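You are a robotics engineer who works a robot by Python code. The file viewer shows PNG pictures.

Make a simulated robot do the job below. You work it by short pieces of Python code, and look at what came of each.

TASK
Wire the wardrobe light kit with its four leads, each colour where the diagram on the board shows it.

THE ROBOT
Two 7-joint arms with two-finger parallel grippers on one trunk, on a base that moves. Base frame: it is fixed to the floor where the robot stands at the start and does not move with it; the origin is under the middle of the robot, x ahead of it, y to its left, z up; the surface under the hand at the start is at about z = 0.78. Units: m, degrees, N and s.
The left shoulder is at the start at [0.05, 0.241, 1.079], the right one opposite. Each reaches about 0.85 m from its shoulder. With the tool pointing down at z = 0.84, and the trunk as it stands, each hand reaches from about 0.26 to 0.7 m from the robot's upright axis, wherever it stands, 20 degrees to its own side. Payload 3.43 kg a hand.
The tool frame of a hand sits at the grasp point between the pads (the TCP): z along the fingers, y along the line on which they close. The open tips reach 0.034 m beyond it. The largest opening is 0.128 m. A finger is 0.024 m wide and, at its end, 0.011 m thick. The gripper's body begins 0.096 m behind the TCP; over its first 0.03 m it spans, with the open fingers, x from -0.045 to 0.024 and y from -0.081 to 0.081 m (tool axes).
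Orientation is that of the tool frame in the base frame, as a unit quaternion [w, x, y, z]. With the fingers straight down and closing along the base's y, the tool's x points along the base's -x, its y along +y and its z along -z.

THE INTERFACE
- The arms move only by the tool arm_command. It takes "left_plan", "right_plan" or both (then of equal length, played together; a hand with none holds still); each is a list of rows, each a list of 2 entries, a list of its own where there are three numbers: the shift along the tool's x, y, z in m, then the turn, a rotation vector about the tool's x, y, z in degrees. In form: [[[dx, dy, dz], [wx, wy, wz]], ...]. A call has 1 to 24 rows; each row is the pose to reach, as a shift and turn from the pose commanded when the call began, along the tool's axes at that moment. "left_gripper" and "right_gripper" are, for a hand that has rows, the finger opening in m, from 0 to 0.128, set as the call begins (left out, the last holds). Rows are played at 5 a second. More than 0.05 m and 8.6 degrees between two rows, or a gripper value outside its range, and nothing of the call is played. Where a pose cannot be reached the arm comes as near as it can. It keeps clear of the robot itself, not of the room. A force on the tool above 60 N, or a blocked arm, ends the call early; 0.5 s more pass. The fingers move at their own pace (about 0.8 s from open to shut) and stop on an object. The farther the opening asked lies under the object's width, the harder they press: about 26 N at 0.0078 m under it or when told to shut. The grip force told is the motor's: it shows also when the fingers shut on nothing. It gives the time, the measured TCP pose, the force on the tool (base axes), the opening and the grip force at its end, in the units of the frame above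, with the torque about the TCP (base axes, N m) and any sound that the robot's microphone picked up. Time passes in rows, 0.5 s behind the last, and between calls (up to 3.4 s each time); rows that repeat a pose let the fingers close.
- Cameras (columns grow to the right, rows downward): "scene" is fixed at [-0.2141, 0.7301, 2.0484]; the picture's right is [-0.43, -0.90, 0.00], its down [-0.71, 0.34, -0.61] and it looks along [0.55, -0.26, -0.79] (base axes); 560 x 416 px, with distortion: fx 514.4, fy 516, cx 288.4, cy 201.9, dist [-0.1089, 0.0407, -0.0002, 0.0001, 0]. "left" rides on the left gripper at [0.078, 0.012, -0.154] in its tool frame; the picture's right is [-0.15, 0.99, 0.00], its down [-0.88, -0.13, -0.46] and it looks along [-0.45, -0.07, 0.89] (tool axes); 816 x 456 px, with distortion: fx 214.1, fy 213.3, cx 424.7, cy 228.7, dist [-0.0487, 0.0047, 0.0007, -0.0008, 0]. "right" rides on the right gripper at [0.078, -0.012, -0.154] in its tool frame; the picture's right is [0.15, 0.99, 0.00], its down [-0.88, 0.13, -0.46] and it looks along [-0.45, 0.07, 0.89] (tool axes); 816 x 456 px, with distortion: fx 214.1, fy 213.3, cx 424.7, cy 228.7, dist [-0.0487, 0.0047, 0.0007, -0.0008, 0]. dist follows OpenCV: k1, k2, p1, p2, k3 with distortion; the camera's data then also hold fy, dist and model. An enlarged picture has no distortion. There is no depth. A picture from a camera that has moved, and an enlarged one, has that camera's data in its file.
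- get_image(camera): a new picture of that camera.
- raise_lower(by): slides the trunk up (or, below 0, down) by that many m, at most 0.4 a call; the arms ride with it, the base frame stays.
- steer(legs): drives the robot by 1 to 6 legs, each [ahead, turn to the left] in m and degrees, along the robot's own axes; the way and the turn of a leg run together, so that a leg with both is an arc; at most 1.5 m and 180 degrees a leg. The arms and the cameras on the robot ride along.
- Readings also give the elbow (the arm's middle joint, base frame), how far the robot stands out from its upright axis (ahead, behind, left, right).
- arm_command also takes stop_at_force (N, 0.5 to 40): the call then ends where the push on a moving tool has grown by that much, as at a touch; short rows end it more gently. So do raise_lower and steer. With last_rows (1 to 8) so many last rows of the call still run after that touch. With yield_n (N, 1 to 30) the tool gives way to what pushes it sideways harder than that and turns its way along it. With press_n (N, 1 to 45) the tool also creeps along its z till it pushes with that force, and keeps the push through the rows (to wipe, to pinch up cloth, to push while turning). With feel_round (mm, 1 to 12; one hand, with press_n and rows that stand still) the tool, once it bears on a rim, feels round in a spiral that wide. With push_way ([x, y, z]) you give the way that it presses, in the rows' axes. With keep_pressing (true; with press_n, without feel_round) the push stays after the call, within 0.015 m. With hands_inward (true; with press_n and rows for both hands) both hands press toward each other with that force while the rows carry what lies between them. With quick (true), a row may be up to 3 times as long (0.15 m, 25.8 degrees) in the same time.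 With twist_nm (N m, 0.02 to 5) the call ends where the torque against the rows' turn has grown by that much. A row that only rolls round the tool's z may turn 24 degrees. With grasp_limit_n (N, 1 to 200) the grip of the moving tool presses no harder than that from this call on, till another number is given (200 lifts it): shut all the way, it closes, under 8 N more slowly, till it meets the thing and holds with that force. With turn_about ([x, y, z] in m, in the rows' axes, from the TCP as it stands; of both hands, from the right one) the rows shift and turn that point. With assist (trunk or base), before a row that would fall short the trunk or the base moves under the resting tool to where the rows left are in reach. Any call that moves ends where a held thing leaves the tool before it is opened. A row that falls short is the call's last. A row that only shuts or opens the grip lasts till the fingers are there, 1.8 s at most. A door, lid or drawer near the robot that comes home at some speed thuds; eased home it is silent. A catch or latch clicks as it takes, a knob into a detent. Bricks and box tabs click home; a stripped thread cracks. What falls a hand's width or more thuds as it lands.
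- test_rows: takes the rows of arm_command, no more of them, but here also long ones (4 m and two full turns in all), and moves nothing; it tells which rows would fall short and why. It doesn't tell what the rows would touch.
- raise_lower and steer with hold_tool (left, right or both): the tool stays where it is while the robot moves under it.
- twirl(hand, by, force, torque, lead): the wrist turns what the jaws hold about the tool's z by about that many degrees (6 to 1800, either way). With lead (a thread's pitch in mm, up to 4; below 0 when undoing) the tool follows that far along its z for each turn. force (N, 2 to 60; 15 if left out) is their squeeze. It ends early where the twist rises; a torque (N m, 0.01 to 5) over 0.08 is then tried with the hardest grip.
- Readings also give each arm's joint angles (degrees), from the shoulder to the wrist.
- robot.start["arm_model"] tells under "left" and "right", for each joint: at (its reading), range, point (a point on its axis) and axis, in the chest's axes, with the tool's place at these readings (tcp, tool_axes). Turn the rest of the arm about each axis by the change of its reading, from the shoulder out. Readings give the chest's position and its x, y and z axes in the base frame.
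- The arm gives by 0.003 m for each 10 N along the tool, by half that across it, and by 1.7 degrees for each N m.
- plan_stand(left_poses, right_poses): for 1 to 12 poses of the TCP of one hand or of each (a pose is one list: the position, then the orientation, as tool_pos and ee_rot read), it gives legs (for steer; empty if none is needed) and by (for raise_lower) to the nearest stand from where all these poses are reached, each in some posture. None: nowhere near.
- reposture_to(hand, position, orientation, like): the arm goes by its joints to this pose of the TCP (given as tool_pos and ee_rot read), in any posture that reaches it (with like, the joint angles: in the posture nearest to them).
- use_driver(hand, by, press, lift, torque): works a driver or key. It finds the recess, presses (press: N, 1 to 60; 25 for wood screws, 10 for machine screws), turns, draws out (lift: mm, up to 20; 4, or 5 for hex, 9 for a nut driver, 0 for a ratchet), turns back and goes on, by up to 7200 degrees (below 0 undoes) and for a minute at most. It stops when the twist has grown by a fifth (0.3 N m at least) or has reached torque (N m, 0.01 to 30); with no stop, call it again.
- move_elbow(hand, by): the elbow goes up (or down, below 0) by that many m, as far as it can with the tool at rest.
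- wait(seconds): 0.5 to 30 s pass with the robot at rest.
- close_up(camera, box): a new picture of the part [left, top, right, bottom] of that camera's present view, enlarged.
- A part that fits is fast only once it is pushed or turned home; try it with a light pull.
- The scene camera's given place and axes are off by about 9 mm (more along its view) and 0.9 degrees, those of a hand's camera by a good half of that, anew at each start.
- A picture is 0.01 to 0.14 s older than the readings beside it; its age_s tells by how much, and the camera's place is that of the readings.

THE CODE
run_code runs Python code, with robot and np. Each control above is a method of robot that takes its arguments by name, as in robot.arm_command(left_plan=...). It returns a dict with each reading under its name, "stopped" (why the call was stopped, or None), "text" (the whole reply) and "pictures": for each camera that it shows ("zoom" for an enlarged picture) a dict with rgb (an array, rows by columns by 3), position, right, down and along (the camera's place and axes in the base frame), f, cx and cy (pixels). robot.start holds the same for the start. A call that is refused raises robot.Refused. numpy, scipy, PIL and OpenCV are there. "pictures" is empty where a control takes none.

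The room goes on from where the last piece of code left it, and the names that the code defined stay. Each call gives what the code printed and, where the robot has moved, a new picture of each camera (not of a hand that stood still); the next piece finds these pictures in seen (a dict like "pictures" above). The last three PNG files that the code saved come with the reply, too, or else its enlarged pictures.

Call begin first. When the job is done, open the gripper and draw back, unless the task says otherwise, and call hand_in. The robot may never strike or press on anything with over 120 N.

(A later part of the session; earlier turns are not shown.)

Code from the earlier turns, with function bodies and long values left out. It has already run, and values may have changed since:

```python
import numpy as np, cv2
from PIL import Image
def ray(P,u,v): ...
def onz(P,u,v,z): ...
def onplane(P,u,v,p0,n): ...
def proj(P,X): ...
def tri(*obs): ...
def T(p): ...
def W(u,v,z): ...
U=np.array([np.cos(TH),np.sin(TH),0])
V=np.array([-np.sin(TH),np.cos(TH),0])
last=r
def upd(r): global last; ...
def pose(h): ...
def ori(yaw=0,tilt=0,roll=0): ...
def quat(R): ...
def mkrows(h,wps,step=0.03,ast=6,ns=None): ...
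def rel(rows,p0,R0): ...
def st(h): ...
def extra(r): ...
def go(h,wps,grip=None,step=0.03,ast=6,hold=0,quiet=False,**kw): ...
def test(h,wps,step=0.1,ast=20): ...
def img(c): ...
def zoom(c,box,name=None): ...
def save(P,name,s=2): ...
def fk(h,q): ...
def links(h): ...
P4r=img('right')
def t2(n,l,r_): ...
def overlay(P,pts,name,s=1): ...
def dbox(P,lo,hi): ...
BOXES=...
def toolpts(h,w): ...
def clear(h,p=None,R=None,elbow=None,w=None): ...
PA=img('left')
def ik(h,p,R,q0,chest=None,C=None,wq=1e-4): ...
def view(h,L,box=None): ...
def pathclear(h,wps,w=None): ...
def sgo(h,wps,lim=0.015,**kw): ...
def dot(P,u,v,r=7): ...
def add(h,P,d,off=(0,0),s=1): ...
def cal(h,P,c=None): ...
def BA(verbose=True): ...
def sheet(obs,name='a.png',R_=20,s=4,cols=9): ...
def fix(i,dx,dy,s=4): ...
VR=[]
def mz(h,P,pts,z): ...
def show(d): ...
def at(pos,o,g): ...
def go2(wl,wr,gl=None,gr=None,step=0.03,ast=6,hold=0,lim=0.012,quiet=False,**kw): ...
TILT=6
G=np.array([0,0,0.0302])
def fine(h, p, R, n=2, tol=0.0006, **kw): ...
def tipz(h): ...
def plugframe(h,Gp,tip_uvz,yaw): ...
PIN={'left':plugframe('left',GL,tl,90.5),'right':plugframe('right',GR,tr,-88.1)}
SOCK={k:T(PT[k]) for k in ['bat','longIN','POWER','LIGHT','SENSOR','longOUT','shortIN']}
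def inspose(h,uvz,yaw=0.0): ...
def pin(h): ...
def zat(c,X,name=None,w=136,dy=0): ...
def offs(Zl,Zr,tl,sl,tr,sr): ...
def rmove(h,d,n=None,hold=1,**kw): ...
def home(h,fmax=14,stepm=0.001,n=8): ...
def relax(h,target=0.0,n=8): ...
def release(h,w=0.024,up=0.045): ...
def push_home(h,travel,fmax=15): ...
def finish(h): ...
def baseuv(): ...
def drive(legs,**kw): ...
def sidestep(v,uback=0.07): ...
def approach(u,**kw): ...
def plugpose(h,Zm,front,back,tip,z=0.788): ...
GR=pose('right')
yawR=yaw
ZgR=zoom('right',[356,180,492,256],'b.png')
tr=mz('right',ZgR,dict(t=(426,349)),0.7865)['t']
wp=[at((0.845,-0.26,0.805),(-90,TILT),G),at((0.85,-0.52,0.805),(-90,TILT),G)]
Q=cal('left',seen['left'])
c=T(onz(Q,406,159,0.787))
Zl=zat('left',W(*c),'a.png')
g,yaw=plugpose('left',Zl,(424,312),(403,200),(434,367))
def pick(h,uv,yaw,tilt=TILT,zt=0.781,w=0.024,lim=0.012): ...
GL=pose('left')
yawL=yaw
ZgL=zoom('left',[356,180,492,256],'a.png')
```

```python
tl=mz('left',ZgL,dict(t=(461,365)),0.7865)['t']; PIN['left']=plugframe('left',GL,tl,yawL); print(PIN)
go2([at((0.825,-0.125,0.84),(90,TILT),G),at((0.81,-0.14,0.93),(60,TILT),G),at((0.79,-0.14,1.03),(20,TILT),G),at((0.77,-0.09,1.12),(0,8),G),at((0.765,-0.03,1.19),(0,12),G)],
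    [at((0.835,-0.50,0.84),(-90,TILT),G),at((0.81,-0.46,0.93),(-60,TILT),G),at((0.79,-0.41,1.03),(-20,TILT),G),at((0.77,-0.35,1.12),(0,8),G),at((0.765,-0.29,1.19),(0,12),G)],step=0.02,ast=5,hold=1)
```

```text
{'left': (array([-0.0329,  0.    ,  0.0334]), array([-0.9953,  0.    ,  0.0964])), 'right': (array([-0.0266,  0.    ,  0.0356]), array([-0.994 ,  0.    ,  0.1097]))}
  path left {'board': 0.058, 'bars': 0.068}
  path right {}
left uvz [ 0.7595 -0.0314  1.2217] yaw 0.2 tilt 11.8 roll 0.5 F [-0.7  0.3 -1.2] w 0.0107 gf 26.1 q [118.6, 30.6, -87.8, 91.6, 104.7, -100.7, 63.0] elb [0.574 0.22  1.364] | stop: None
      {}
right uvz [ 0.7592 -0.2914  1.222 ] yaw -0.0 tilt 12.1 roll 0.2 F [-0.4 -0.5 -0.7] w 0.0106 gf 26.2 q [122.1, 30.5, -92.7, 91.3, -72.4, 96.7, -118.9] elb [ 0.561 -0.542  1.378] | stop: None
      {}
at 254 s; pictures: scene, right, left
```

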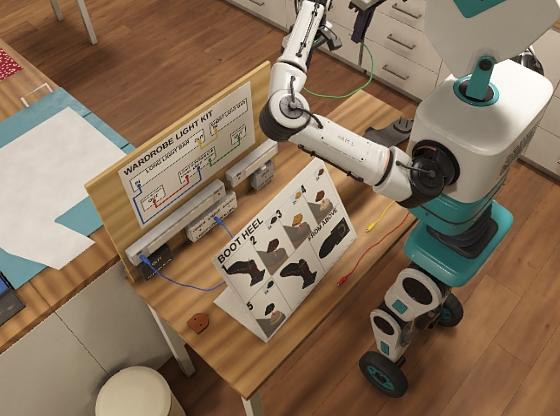

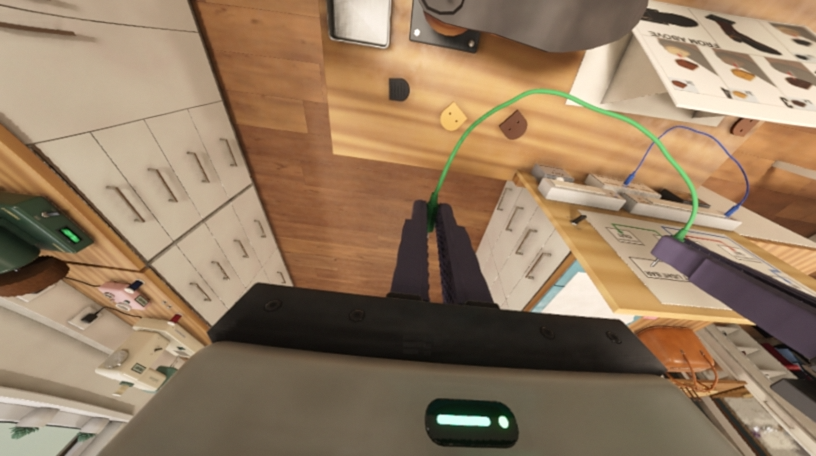

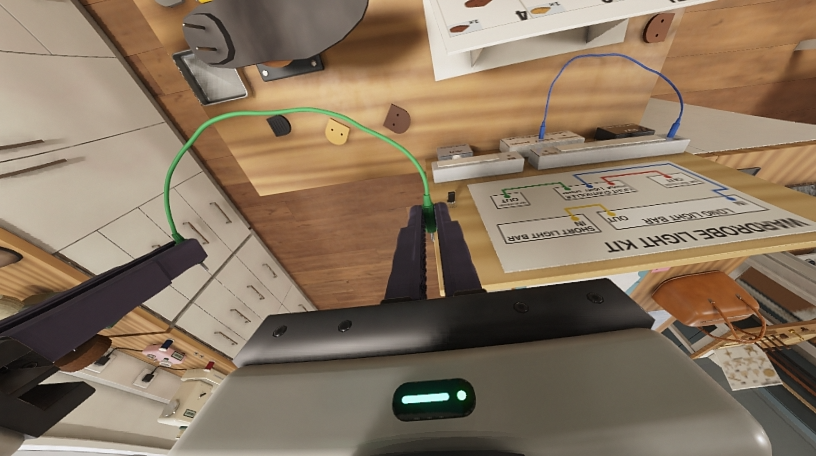

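```python
Pa,Pb=cal('left',seen['left']),cal('right',seen['right'])
for pt in[(250,113),(300,108),(340,115)]: print(T(onplane(Pa,*pt,W(0,-0.16,0),V)))
Za=zat('left',W(*pin('right')),'a.png'); Zb=zat('right',W(*pin('left')),'b.png')
print(proj(cal('left',Za),W(*pin('right'))),proj(cal('right',Zb),W(*pin('left'))))
```

```text
[ 0.6588 -0.16    1.1679]
[ 0.6684 -0.16    1.0839]
[ 0.6985 -0.16    0.9591]
[[431.0966 224.3252]] [[390.1463 219.2422]]
at 254 s; pictures: a.png, b.png
```

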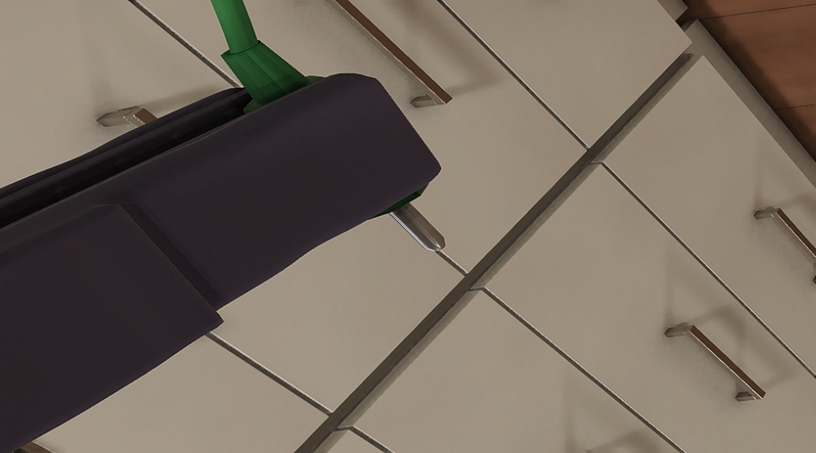

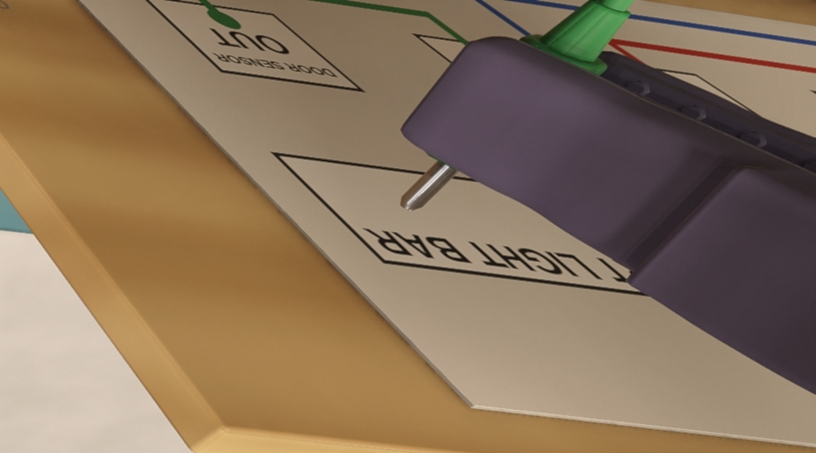

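```python
def intool(h,c,Zm,px,y=0.0):
    p,R=pose(h); X=onplane(cal(c,Zm),*px,p+y*R[:,1],R[:,1]); return R.T@(X-p)
tR=intool('right','left',Za,(441,248)); bR=intool('right','left',Za,(241,48)); print(tR,bR,(tR-bR)/np.linalg.norm(tR-bR))
tL=intool('left','right',Zb,(406,207)); bL=intool('left','right',Zb,(612,4)); print(tL,bL,(tL-bL)/np.linalg.norm(tL-bL))
print('corners',intool('right','left',Za,(441,168),0.013),intool('left','right',Zb,(402,131),-0.013))
sidestep(0.13); approach(0.275); st('left'); st('right')
```

```text
[-0.0319  0.      0.0344] [0.0201 0.     0.0281] [-0.9928  0.      0.1199]
[-0.0289  0.      0.0326] [0.0227 0.     0.028 ] [-0.9961  0.      0.0887]
corners [-0.0128  0.013   0.0339] [-0.0115 -0.013   0.033 ]
base [ 0.069 -0.161 -0.4  ]
base [0.069 0.133 1.   ]
base [0.27  0.137 0.7  ]
left uvz [0.75   0.2742 1.2213] yaw 1.5 tilt 12.3 roll 0.4 F [ 0.4 -0.   0. ] w 0.0107 gf 26.5 q [118.5, 30.8, -87.6, 92.0, 104.4, -100.6, 63.3] elb [0.561 0.523 1.366] | stop: None
right uvz [0.7563 0.0143 1.2217] yaw 1.4 tilt 12.1 roll 0.3 F [ 1.7 -0.1 -0.3] w 0.0108 gf 25.6 q [121.9, 30.5, -92.5, 91.3, -72.5, 96.8, -118.9] elb [ 0.57  -0.241  1.377] | stop: None
at 268 s; pictures: scene, right, left
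```

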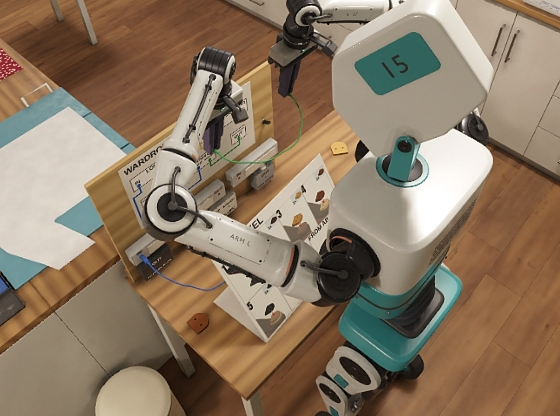

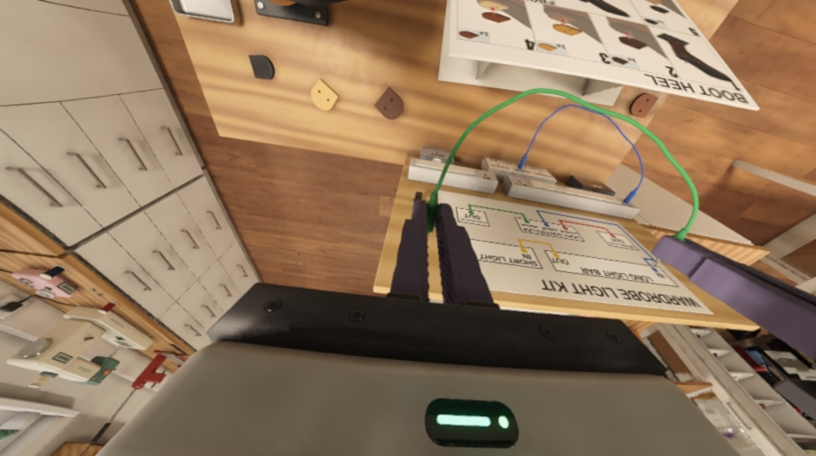

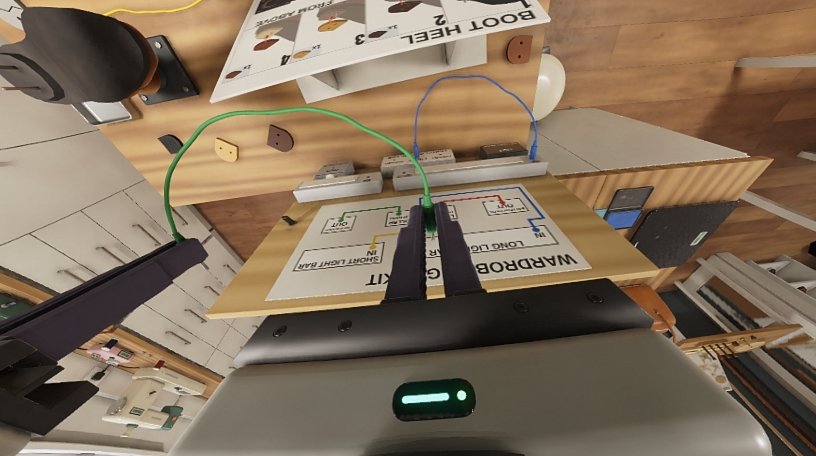

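```python
PIN['right']=(np.array([-0.0312,0,0.0344]),PIN['right'][1]); PIN['left']=(np.array([-0.031,0,0.0335]),PIN['left'][1])
go2([at((0.775,0.36,1.12),(0,6),G),at((0.78,0.36,1.02),(0,4),G)],[at((0.775,0.12,1.12),(0,6),G),at((0.78,0.12,1.02),(0,4),G)],step=0.02,hold=1)
sw=W(0.845,0.0125,1.035)
Za=zat('left',sw,'a.png'); Zb=zat('right',sw,'b.png')
```

```text
path left {'board': 0.044}
  path right {'board': 0.044}
left uvz [0.7784 0.359  1.0552] yaw -0.3 tilt 4.2 roll -0.2 F [-1.2 -0.5 -1.2] w 0.0107 gf 26.2 q [100.7, 43.1, -94.4, 94.1, 95.0, -89.6, 49.8] elb [0.553 0.578 1.276] | stop: None
      {'board': 0.044}
right uvz [0.7788 0.1211 1.0537] yaw 0.1 tilt 3.7 roll 0.0 F [-0.1  0.6  0.1] w 0.0108 gf 26.6 q [104.7, 12.2, -100.4, 79.8, -78.0, 84.0, -113.3] elb [ 0.625 -0.148  1.306] | stop: None
      {'board': 0.042}
at 272 s; pictures: scene, right, left, a.png, b.png
```

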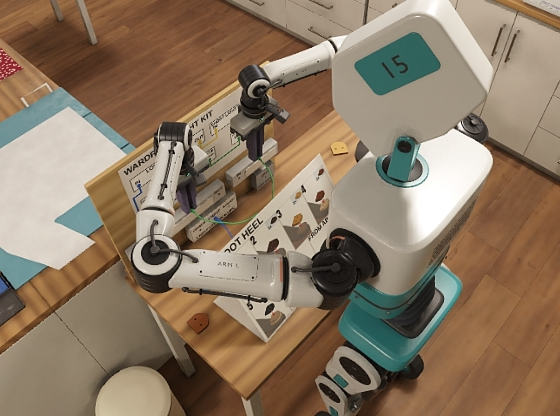

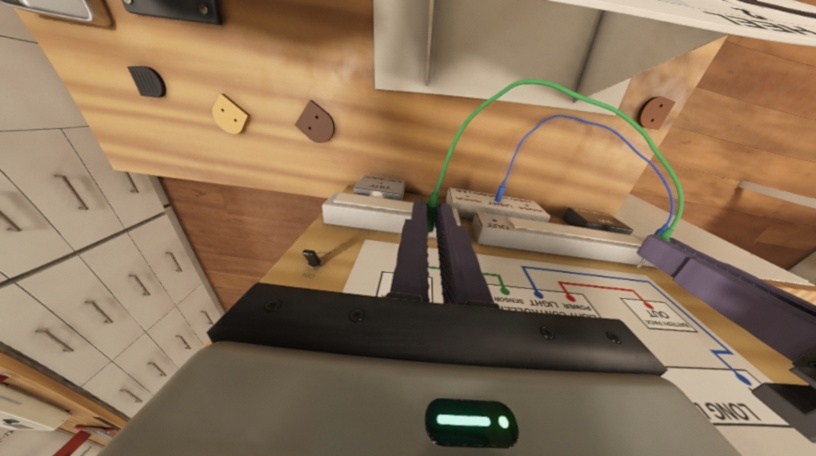

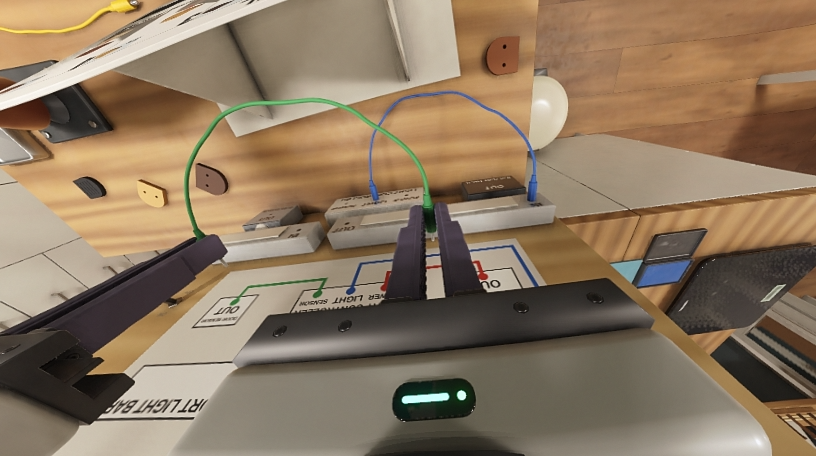

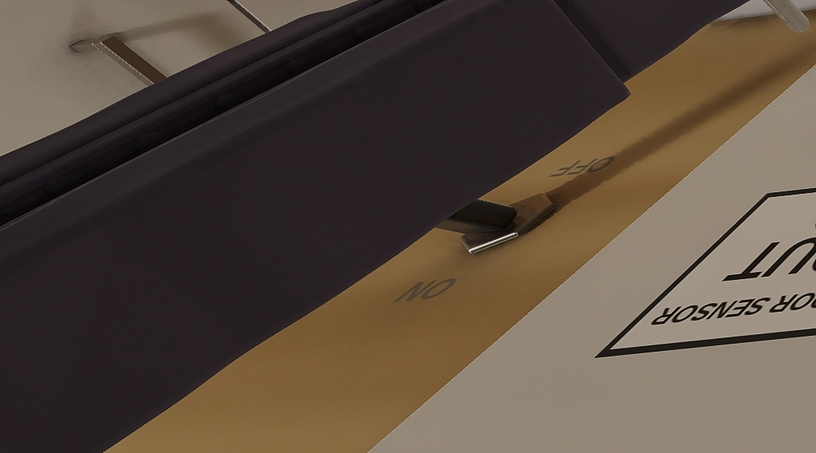

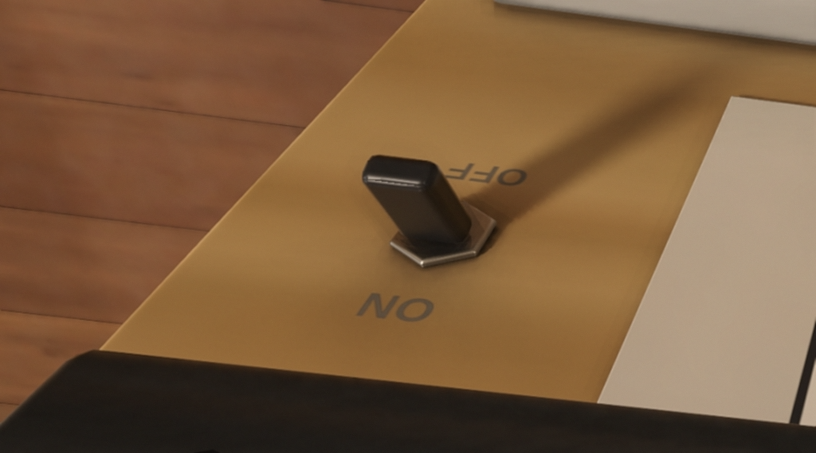

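```python
base,e=tri((cal('right',Zb),443,232),(cal('left',Za),510,222)); print('base',T(base),e)
tip=onplane(cal('right',Zb),402,170,base,V); print('tip now',T(tip))
X,e=tri((cal('right',VR[5][0]),669,20),(cal('left',PA),70,329),(cal('right',P4r),356,245)); print('tip before',T(X),e)
tl=[]
for h,P in[('right',P4r),('right',VR[5][0]),('left',PA),('right',VR[0][0]),('right',seen['right'])]:
    u,v=proj(cal(h,P),tip)[0]; M=np.array([[5,0,200-5*u],[0,5,200-5*v]]); t=cv2.warpAffine(P['rgb'],M,(400,400),flags=cv2.INTER_CUBIC); cv2.circle(t,(200,200),4,(255,0,255),1); tl.append(t)
Image.fromarray(np.hstack(tl)).save('a.png')
```

```text
base [0.8585 0.0086 1.0225] [0.0006, 0.0006]
tip now [0.8359 0.0086 1.0322]
tip before [0.8339 0.0089 1.0355] [0.0011, 0.001, 0.0018]
at 272 s; pictures: a.png
```

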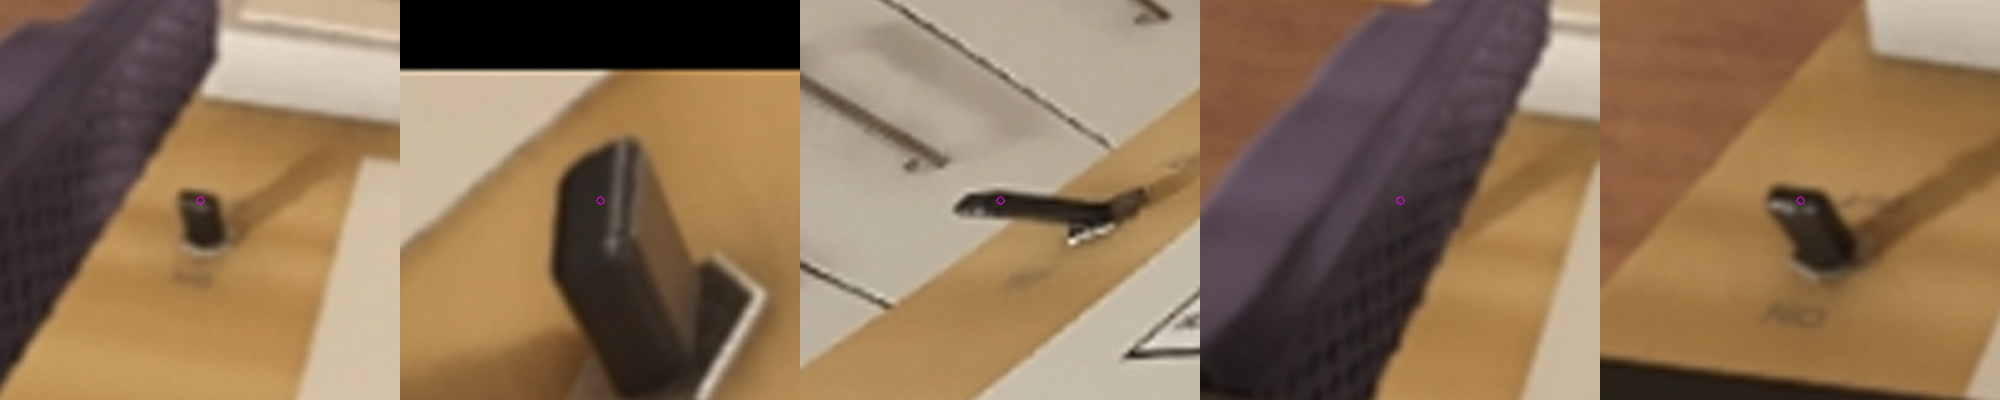

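```python
BOXES['switch']=([0.832,0.0,1.013],[0.86,0.018,1.04])
SOCK['door']=np.array([0.830,0.0425,0.8315])
def inspose(h,uvz,yaw=0.0,roll=0.0):
    t,a=PIN[h]; tilt=np.degrees(np.arcsin(a[2])); R=ori(yaw,tilt,roll); return W(*uvz)-R@t,R
s=SOCK['door']
go2([at((0.78,0.33,0.93),(0,5),G),at((0.775,0.30,0.90),(0,5),G)],[inspose('right',[0.813,0.10,0.92]),inspose('right',[0.815,0.07,0.85],roll=-8)],step=0.015,hold=1)
sgo('right',[inspose('right',s+[-0.015,0,0],roll=-8)],step=0.01,quiet=True)
fine('right',*inspose('right',s+[-0.008,0,-0.002],roll=-8),tol=0.001); st('right'); print(pin('right'),s,clear('right'))
Zl=zat('left',W(*s),'a.png'); Zr=zat('right',W(*s),'b.png')
```

```text
path left {'board': 0.044, 'bars': 0.034, 'card': 0.041, 'low': 0.052}
  path right {'board': 0.043, 'bars': 0.031, 'switch': 0.04, 'card': 0.016, 'low': 0.034}
left uvz [0.7723 0.3014 0.9282] yaw 0.2 tilt 5.1 roll 0.1 F [0.5 0.5 0.1] w 0.0107 gf 25.7 q [91.1, 34.8, -103.2, 95.0, 85.2, -75.0, 60.5] elb [0.586 0.541 1.229] | stop: None
      {'card': 0.04, 'board': 0.051, 'bars': 0.039, 'low': 0.051}
right uvz [0.78   0.0742 0.8793] yaw -0.4 tilt 6.8 roll -7.7 F [-0.4 -0.4  0.7] w 0.0108 gf 26.0 q [92.0, 11.6, -114.7, 81.4, -93.5, 71.5, -107.7] elb [ 0.638 -0.147  1.23 ] | stop: None
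      {'card': 0.017, 'board': 0.047, 'bars': 0.035, 'switch': 0.046, 'low': 0.034, 'arm-card': 0.078}
   path {'card': 0.018, 'board': 0.046, 'bars': 0.019, 'switch': 0.03, 'low': 0.034} now {'card': 0.025, 'board': 0.044, 'bars': 0.019, 'switch': 0.028, 'low': 0.034, 'arm-card': 0.068}
right uvz [0.7866 0.0473 0.8598] yaw -0.4 tilt 6.3 roll -8.0 F [-0.3  0.9 -0.3] w 0.0108 gf 26.2 q [90.2, 14.3, -116.1, 80.9, -95.0, 69.5, -109.9] elb [ 0.635 -0.159  1.223] | stop: None
[0.8214 0.0427 0.8294] [0.83   0.0425 0.8315] {'card': 0.03, 'board': 0.039, 'bars': 0.014, 'switch': 0.026, 'low': 0.028, 'arm-card': 0.069}
at 278 s; pictures: scene, right, left, a.png, b.png
```

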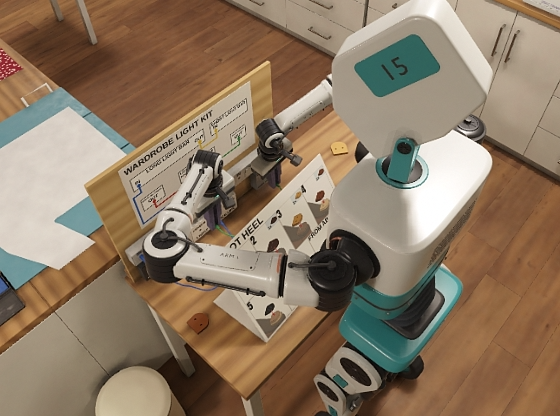

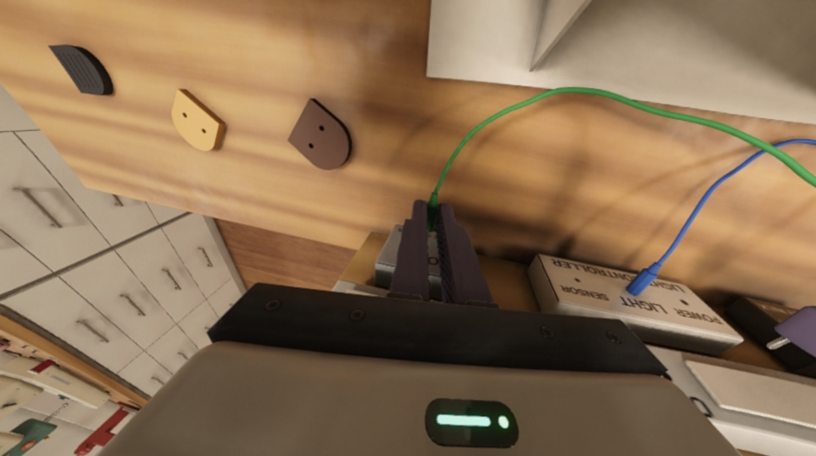

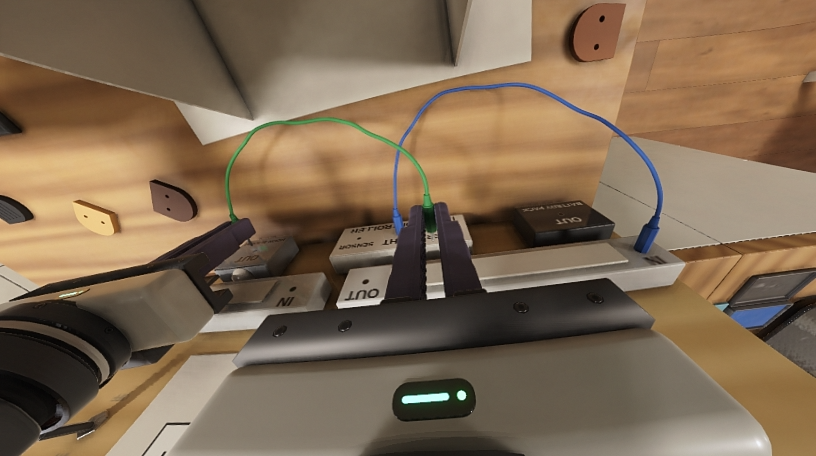

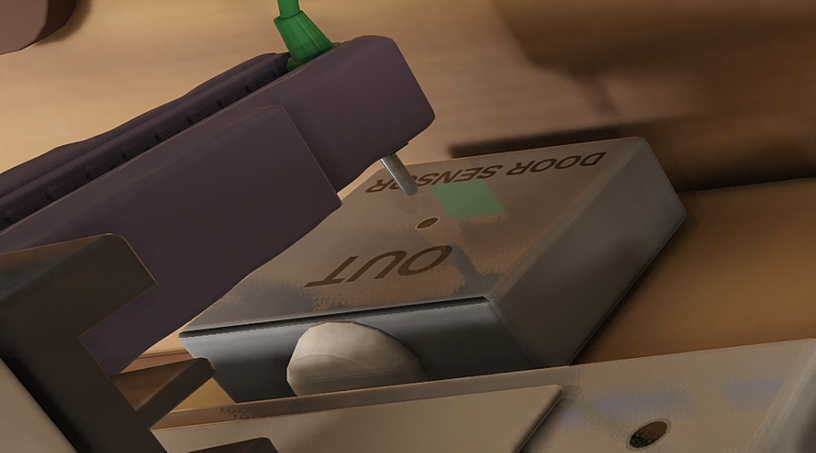

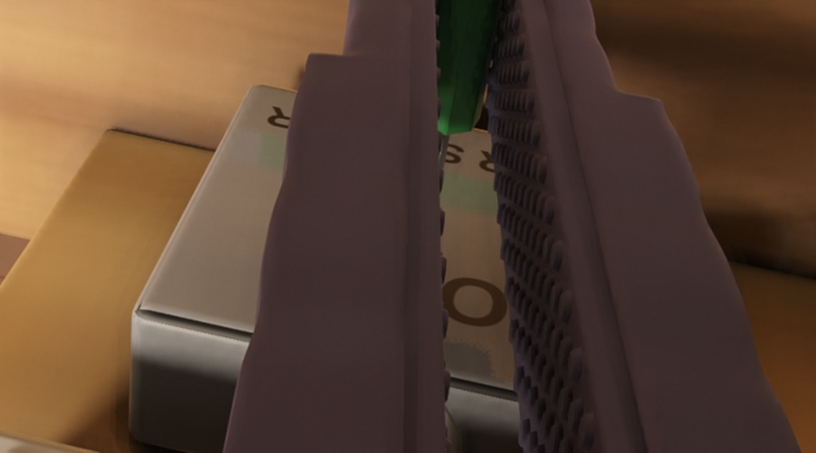

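```python
rmove('right',[0,-0.005,0])
Zl2=zat('left',W(*s),'a.png'); Zr2=zat('right',W(*s),'b.png')
print(proj(cal('right',Zr2),[W(*pin('right')),W(*s)]),proj(cal('left',Zl2),[W(*pin('right')),W(*s)]))
save(dict(rgb=Zr2['rgb'][90:270,340:520]),'c.png',5)
```

```text
right pin [0.8212 0.0389 0.8294] F [ 0.3 -0.3  0.5] Tq [-0.01 -0.02 -0.01] w 0.0108
[[399.6196 174.5045]
 [411.0922 226.8057]] [[399.7889 195.1635]
 [426.9112 225.4387]]
at 279 s; pictures: scene, right, a.png, b.png, c.png
```

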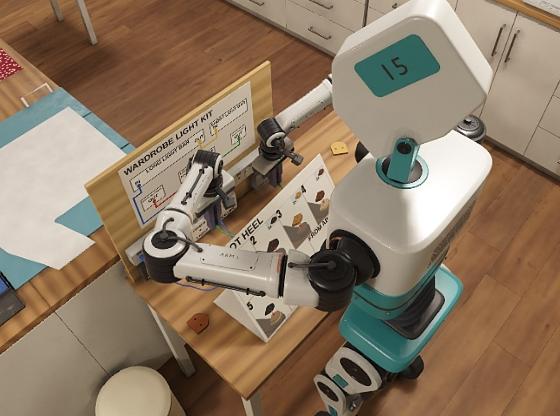

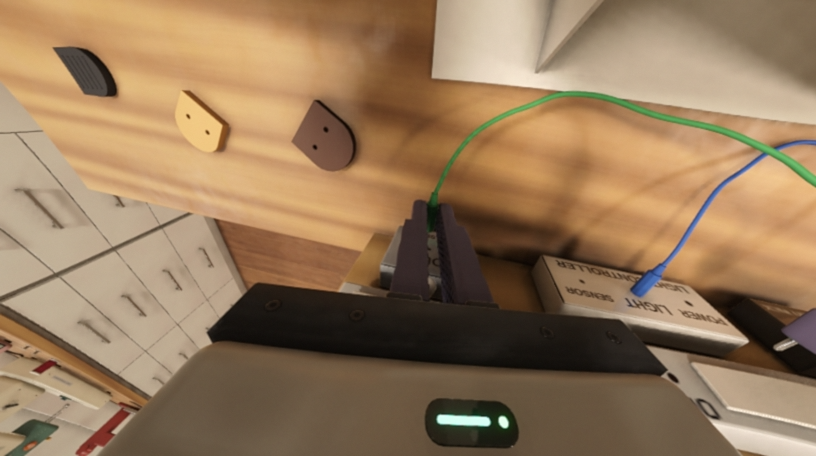

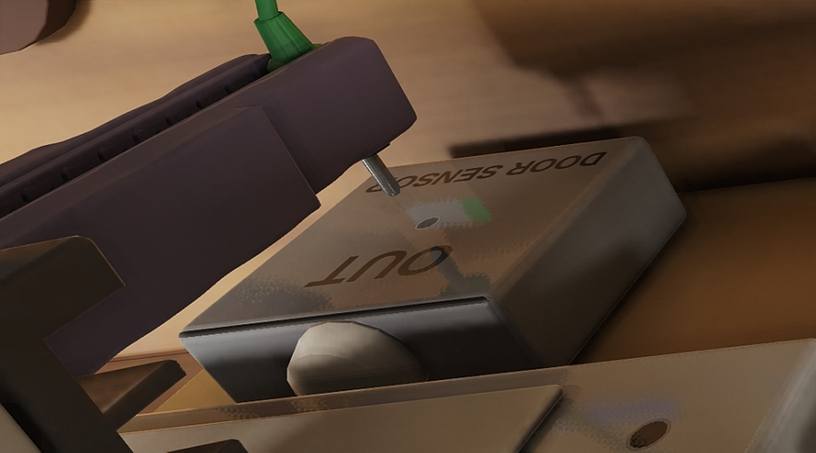

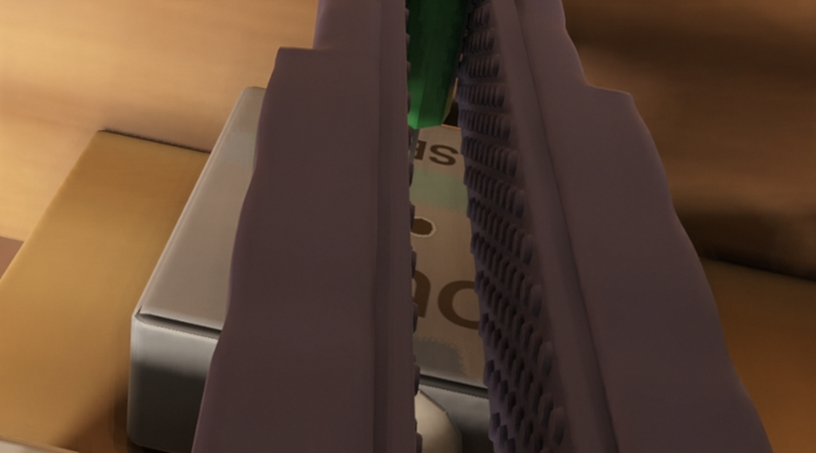

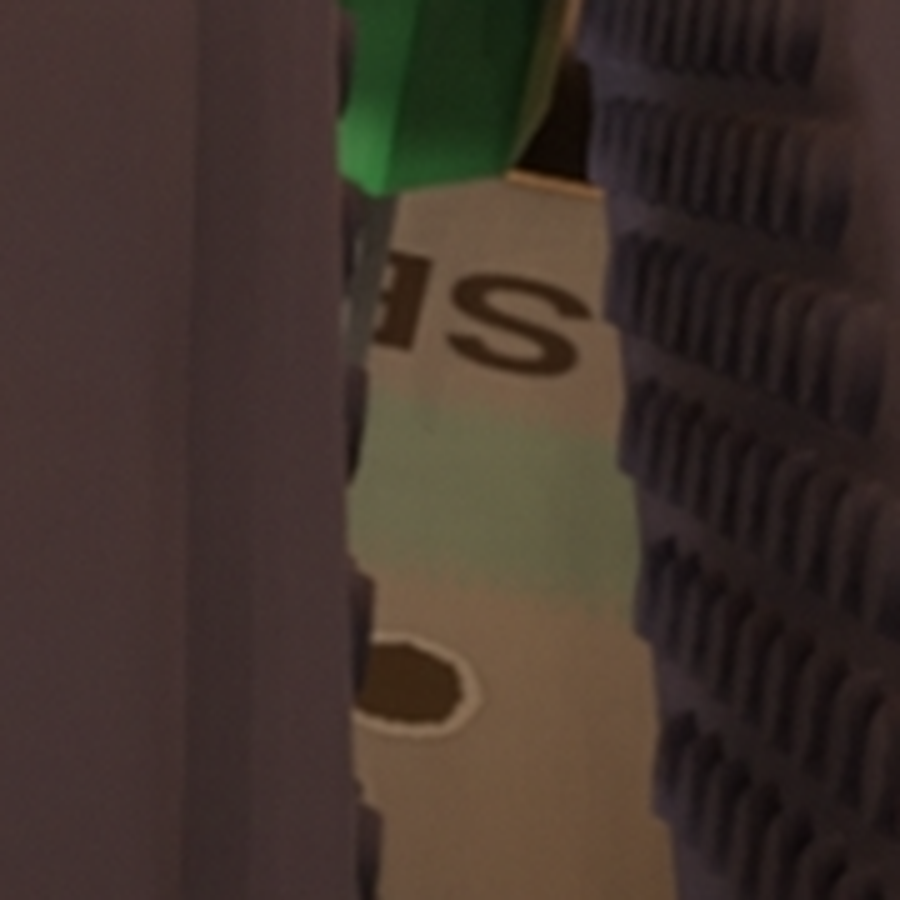

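```python
for ty in(168,175,182): d=offs(Zl2,Zr2,(396,194),(427,223),(401-(ty-175)*0.18,ty),(420.5,226.5))
d=offs(Zl2,Zr2,(396,194),(427,223),(401,175),(420.5,226.5))
```

```text
tip [0.8199 0.0391 0.8301] [0.0004, 0.0004] sock [0.8286 0.0441 0.8326] [0.0001, 0.0001] sock-tip [0.0088 0.005  0.0026]
tip [0.8202 0.0392 0.8306] [0.0002, 0.0002] sock [0.8286 0.0441 0.8326] [0.0001, 0.0001] sock-tip [0.0084 0.0049 0.0021]
tip [0.8206 0.0393 0.8311] [0.0008, 0.0008] sock [0.8286 0.0441 0.8326] [0.0001, 0.0001] sock-tip [0.008  0.0048 0.0015]
tip [0.8202 0.0392 0.8306] [0.0002, 0.0002] sock [0.8286 0.0441 0.8326] [0.0001, 0.0001] sock-tip [0.0084 0.0049 0.0021]
at 279 s; pictures: none, as the robot has not moved
```

```python
rmove('right',[0.0,0.0049,0.0021]); rmove('right',[0.006,0,0],stop_at_force=3)
Zl=zat('left',W(*s),'a.png'); Zr=zat('right',W(*s))
def ln(c,Zm,px,X0):
    # image line of the socket's axis, drawn over an enlarged crop
    Q=cal(c,Zm); X=onplane(Q,*px,X0,U); pts=proj(Q,[X-U*k*0.002 for k in range(0,9)])
    s_=5; M=np.array([[s_,0,400-s_*px[0]],[0,s_,500-s_*px[1]]]); t=cv2.warpAffine(Zm['rgb'],M,(800,800),flags=cv2.INTER_CUBIC)
    for q in pts: cv2.circle(t,(int(round(400+s_*(q[0]-px[0]))),int(round(500+s_*(q[1]-px[1])))),3,(255,0,255),1)
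    return t
Image.fromarray(ln('left',Zl,(427,223),W(*s))).save('b.png')
```

```text
right pin [0.8216 0.0441 0.8319] F [-1.1  0.1 -0.7] Tq [ 0.01 -0.01 -0.02] w 0.0108
right pin [0.8288 0.044  0.8317] F [-0.4  0.1  0.7] Tq [ 0.02 -0.01 -0.02] w 0.0108
Traceback (most recent call last):
  File "code63", line 10, in <module>
    Image.fromarray(ln('left',Zl,(427,223),W(*s))).save('b.png')
                    ~~^^^^^^^^^^^^^^^^^^^^^^^^^^^
  File "code63", line 7, in ln
    s_=5; M=np.array([[s_,0,400-s_*px[0]],[0,s_,500-s_*px[1]]]); t=cv2.warpAffine(Zm['rgb'],M,(800,800),flags=cv2.INTER_CUBIC)
                                                                   ~~~~~~~~~~~~~~^^^^^^^^^^^^^^^^^^^^^^^^^^^^^^^^^^^^^^^^^^^^^
cv2.error: OpenCV(4.12.0) /io/opencv/modules/imgproc/src/imgwarp.cpp:2729: error: (-215:Assertion failed) (M0.type() == CV_32F || M0.type() == CV_64F) && M0.rows == 2 && M0.cols == 3 in function 'warpAffine'
at 280 s; pictures: scene, right, a.png
```

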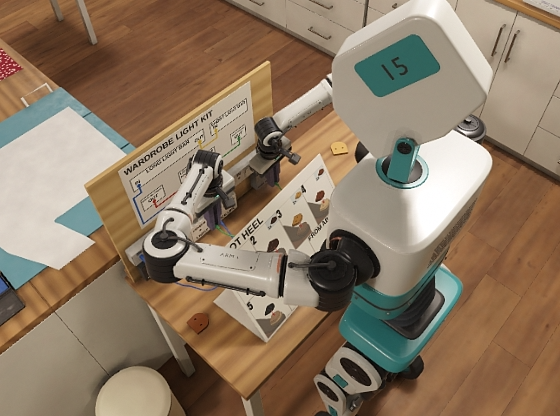

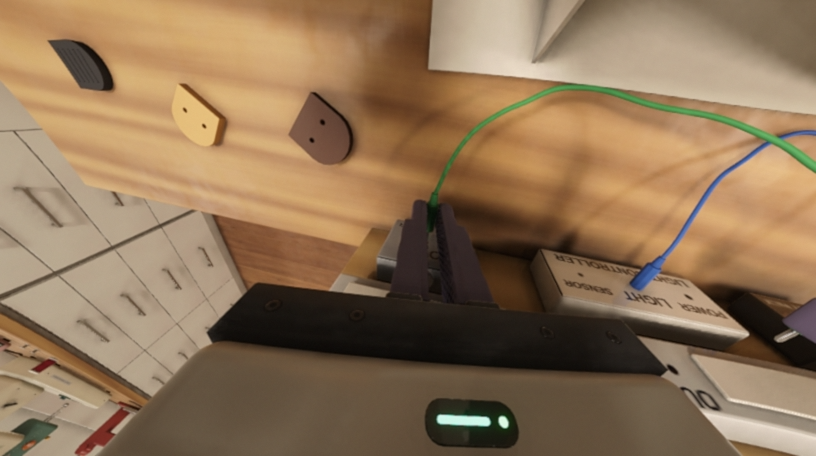

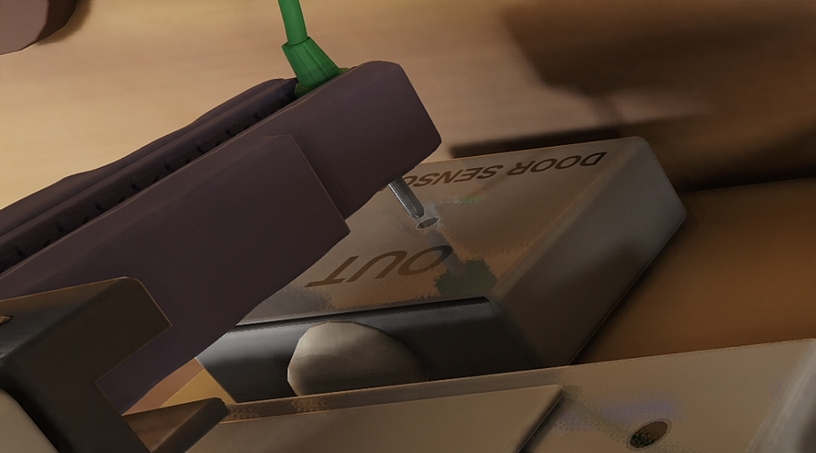

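```python
def ln(c,Zm,px,X0):
    Q=cal(c,Zm); X=onplane(Q,*px,X0,U); pts=proj(Q,[X-U*k*0.002 for k in range(0,9)])
    s_=5; M=np.array([[s_,0,400-s_*px[0]],[0,s_,500-s_*px[1]]],float); t=cv2.warpAffine(Zm['rgb'],M,(800,800),flags=cv2.INTER_CUBIC)
    for q in pts: cv2.circle(t,(int(round(400+s_*(q[0]-px[0]))),int(round(500+s_*(q[1]-px[1])))),3,(255,0,255),1)
    return t
r=rmove('right',[0.009,0,0],n=9,stop_at_force=4)
Zl=zat('left',W(*s),'a.png'); print(clear('right'))
```

```text
right pin [0.8333 0.0429 0.8321] F [-4.7  0.7  0.5] Tq [ 0.02  0.11 -0.01] w 0.0108
{'card': 0.04, 'board': 0.026, 'bars': 0.016, 'switch': 0.02, 'low': 0.016, 'arm-card': 0.075}
at 283 s; pictures: scene, right, a.png
```

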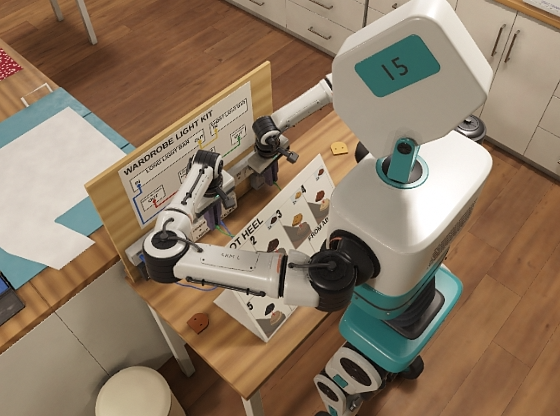

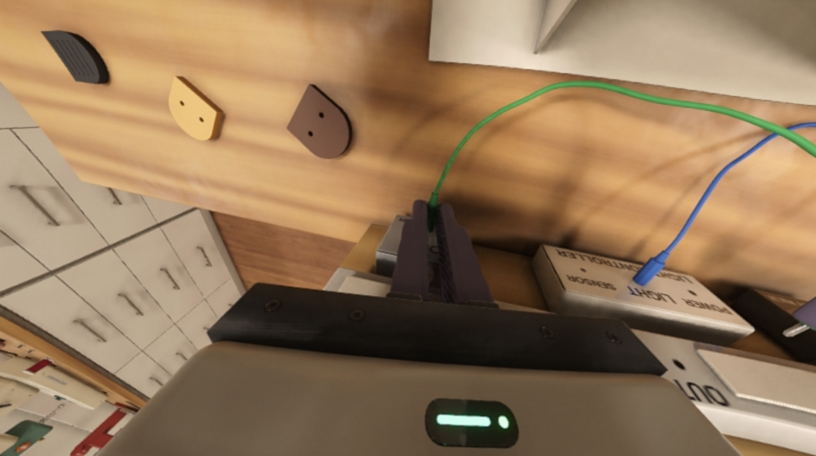

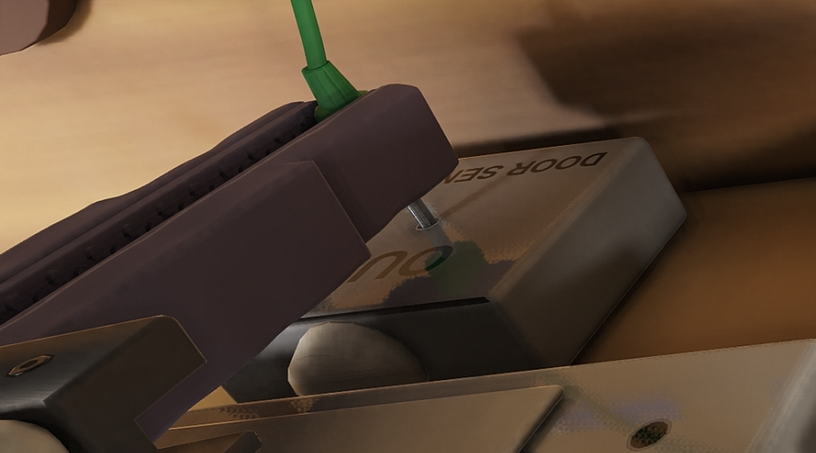

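```python
def push_steps(h,n=20,fmax=16):
    heard=False
    for i in range(n):
        F=T(last[h+'_contact_force'])
        if -F[0]>fmax or (heard and -F[0]>11): break
        r=rmove(h,[0.0015,np.clip(F[1]*0.0001,-.0004,.0004),np.clip(F[2]*0.0001,-.0004,.0004)],hold=3); heard|='heard' in r['text']
    print('heard',heard); return heard
ok=push_steps('right'); print(clear('right'))
Zl=zat('left',W(*s),'a.png'); Zr=zat('right',W(*s),'b.png')
```

```text
right pin [0.8358 0.0435 0.831 ] F [-3.4  0.2  1.3] Tq [ 0.01  0.08 -0.03] w 0.0108
right pin [0.8366 0.0444 0.8325] F [-2.7  0.4  0.2] Tq [0.01 0.08 0.01] w 0.0108
right pin [0.8377 0.0431 0.8322] F [-5.1 -0.1  1. ] Tq [0.01 0.12 0.  ] w 0.0108
right pin [0.8381 0.043  0.832 ] F [-7.  -1.2  1.6] Tq [-0.03  0.13 -0.04] w 0.0108
right pin [0.8388 0.0429 0.8316] F [-6.9  1.6  1. ] Tq [-0.01  0.17 -0.01] w 0.0108
right pin [0.8393 0.044  0.8326] F [-10.7   2.    0.5] Tq [0.03 0.3  0.  ] w 0.0108
right pin [0.8398 0.0441 0.8325] F [-11.2   1.2   0.9] Tq [ 0.    0.31 -0.05] w 0.0108
  >> right joints allow a turn about the tool's z of: [290.0, -50.0]
  >> heard: snap
right pin [0.8428 0.043  0.8321] F [-9.2  0.5  2. ] Tq [ 0.    0.17 -0.03] w 0.0108
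right pin [0.8443 0.0431 0.8314] F [-9.3  0.8  0.2] Tq [-0.02  0.24 -0.02] w 0.0108
right pin [0.8444 0.043  0.8314] F [-11.8  -0.1   0.7] Tq [ 0.03  0.3  -0.02] w 0.0108
heard True
{'card': 0.052, 'board': 0.014, 'bars': 0.007, 'switch': 0.011, 'low': 0.005}
at 292 s; pictures: scene, right, a.png, b.png
```

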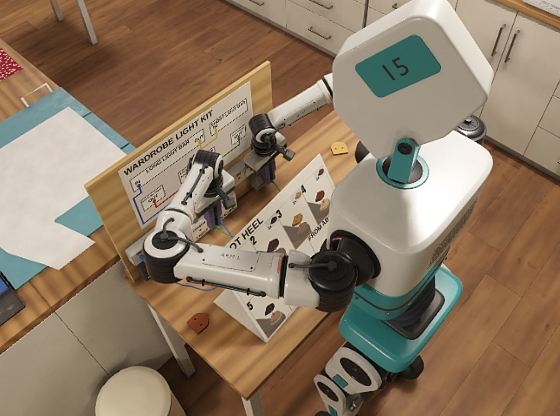

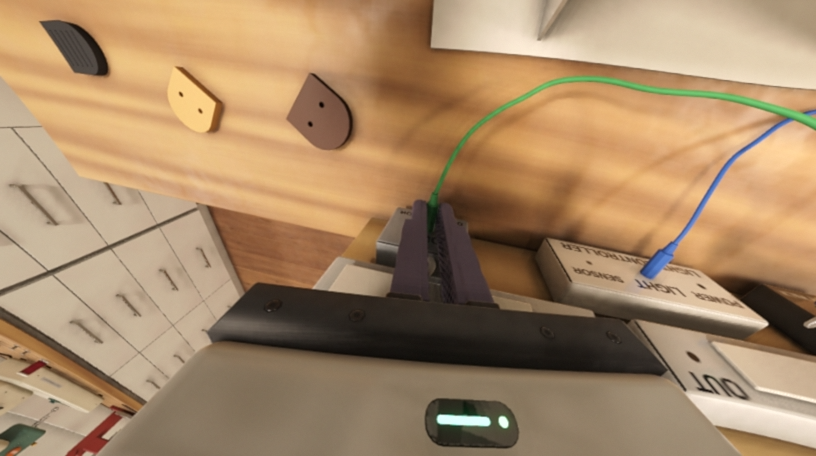

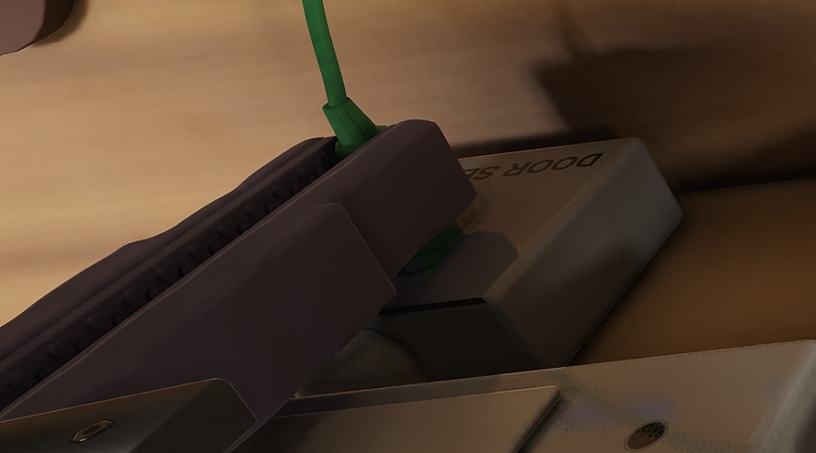

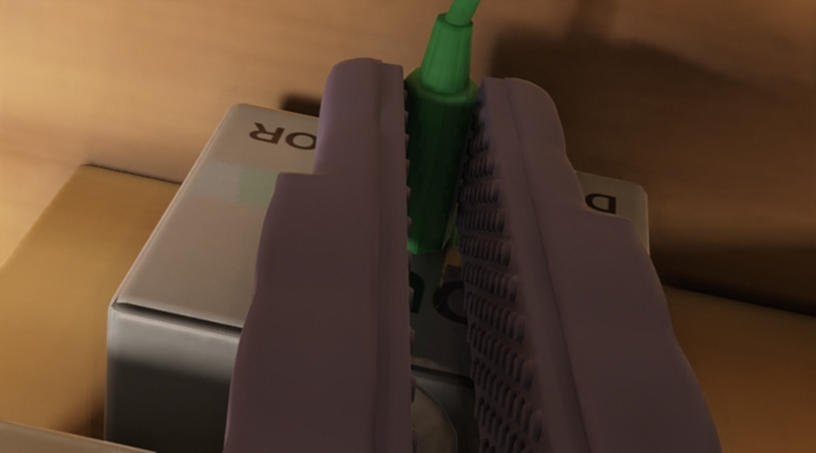

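```python
def pulltest(h):
    relax(h); a=pin(h); relax(h,3.5,n=4); print('pull moved',(pin(h)-a).round(4),'F',T(last[h+'_contact_force']).round(1)); relax(h)
pulltest('right')
go('right',[(None,None)],grip=0.024,hold=2,quiet=True)
p,R=pose('right'); go('right',[(p-0.016*R[:,2]+W(-0.012,0,0),R)],step=0.006,quiet=True); print(clear('right'))
sgo('right',[at((0.79,0.07,0.865),(0,4,-8),G),at((0.785,0.08,0.94),(0,2,-4),G),at((0.765,0.07,0.96),(0,4,0),G),at((0.765,0.0,0.96),(0,4,0),G)],step=0.015,lim=0.012)
s=SOCK['SENSOR']*[1,1,0]+[0,0,0.8317]
sgo('left',[inspose('left',s+[-0.017,0.01,0.06]),inspose('left',s+[-0.017,0,0.0])],step=0.012,lim=0.01,quiet=True)
fine('left',*inspose('left',s+[-0.008,0,-0.001]),tol=0.001); st('left'); print(pin('left'),s,clear('left'))
Zl=zat('left',W(*s),'a.png'); Zr=zat('right',W(*s),'b.png')
```

```text
right pin [0.8444 0.043  0.8315] F [-6.4  0.5 -0.5] Tq [0.  0.2 0. ] w 0.0108
right pin [0.8444 0.0431 0.8315] F [-2.5  1.  -1.6] Tq [ 0.05  0.14 -0.01] w 0.0108
right pin [0.8444 0.0431 0.8315] F [-0.6  0.  -3.8] Tq [ 0.02  0.07 -0.01] w 0.0108
right pin [0.8444 0.043  0.8316] F [-0.1  0.3 -1. ] Tq [ 0.    0.04 -0.02] w 0.0108
right pin [0.8443 0.043  0.8316] F [ 1.5 -0.4 -0.1] Tq [-0.07 -0.04 -0.03] w 0.0108
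right pin [0.8452 0.0428 0.831 ] F [ 4.7 -2.1 -0.7] Tq [-0.06 -0.14 -0.05] w 0.0108
right pin [0.8452 0.0428 0.831 ] F [ 3.7 -1.6  0.4] Tq [-0.05 -0.09 -0.02] w 0.0108
right pin [0.8452 0.0428 0.8311] F [ 4.9  0.4 -0.6] Tq [ 0.   -0.13  0.  ] w 0.0108
pull moved [ 0.0009 -0.0002 -0.0005] F [ 4.9  0.4 -0.6]
right pin [0.8452 0.0429 0.831 ] F [0.8 0.1 1.1] Tq [-0.03 -0.07 -0.04] w 0.0108
{'card': 0.031, 'board': 0.031, 'bars': 0.022, 'switch': 0.023, 'low': 0.019}
  >> right joints allow a turn about the tool's z of: [290.0, -50.0]
right uvz [ 0.7644 -0.0011  0.9908] yaw 0.2 tilt 4.0 roll -0.0 F [-0.1  0.5  0.6] w 0.0246 gf 0.1 q [102.9, 33.0, -107.1, 97.6, -84.1, 77.0, -116.6] elb [ 0.594 -0.253  1.279] | stop: None
   path {'card': 0.029, 'board': 0.031, 'bars': 0.022, 'switch': 0.027, 'low': 0.021} now {'board': 0.057, 'bars': 0.05, 'switch': 0.058}
   path {'card': 0.025, 'board': 0.046, 'bars': 0.023, 'low': 0.036} now {'card': 0.03, 'board': 0.047, 'bars': 0.026, 'low': 0.038, 'arm-card': 0.069}
left uvz [0.7892 0.2009 0.8608] yaw 0.4 tilt 5.5 roll 0.4 F [0.1 0.6 0.2] w 0.0107 gf 26.5 q [82.1, 15.5, -104.0, 78.2, 80.2, -70.5, 65.5] elb [0.622 0.447 1.188] | stop: None
[0.8233 0.2013 0.8305] [0.8299 0.1997 0.8317] {'card': 0.042, 'board': 0.035, 'bars': 0.019, 'low': 0.025, 'arm-card': 0.068}
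at 312 s; pictures: scene, right, left, a.png, b.png
```

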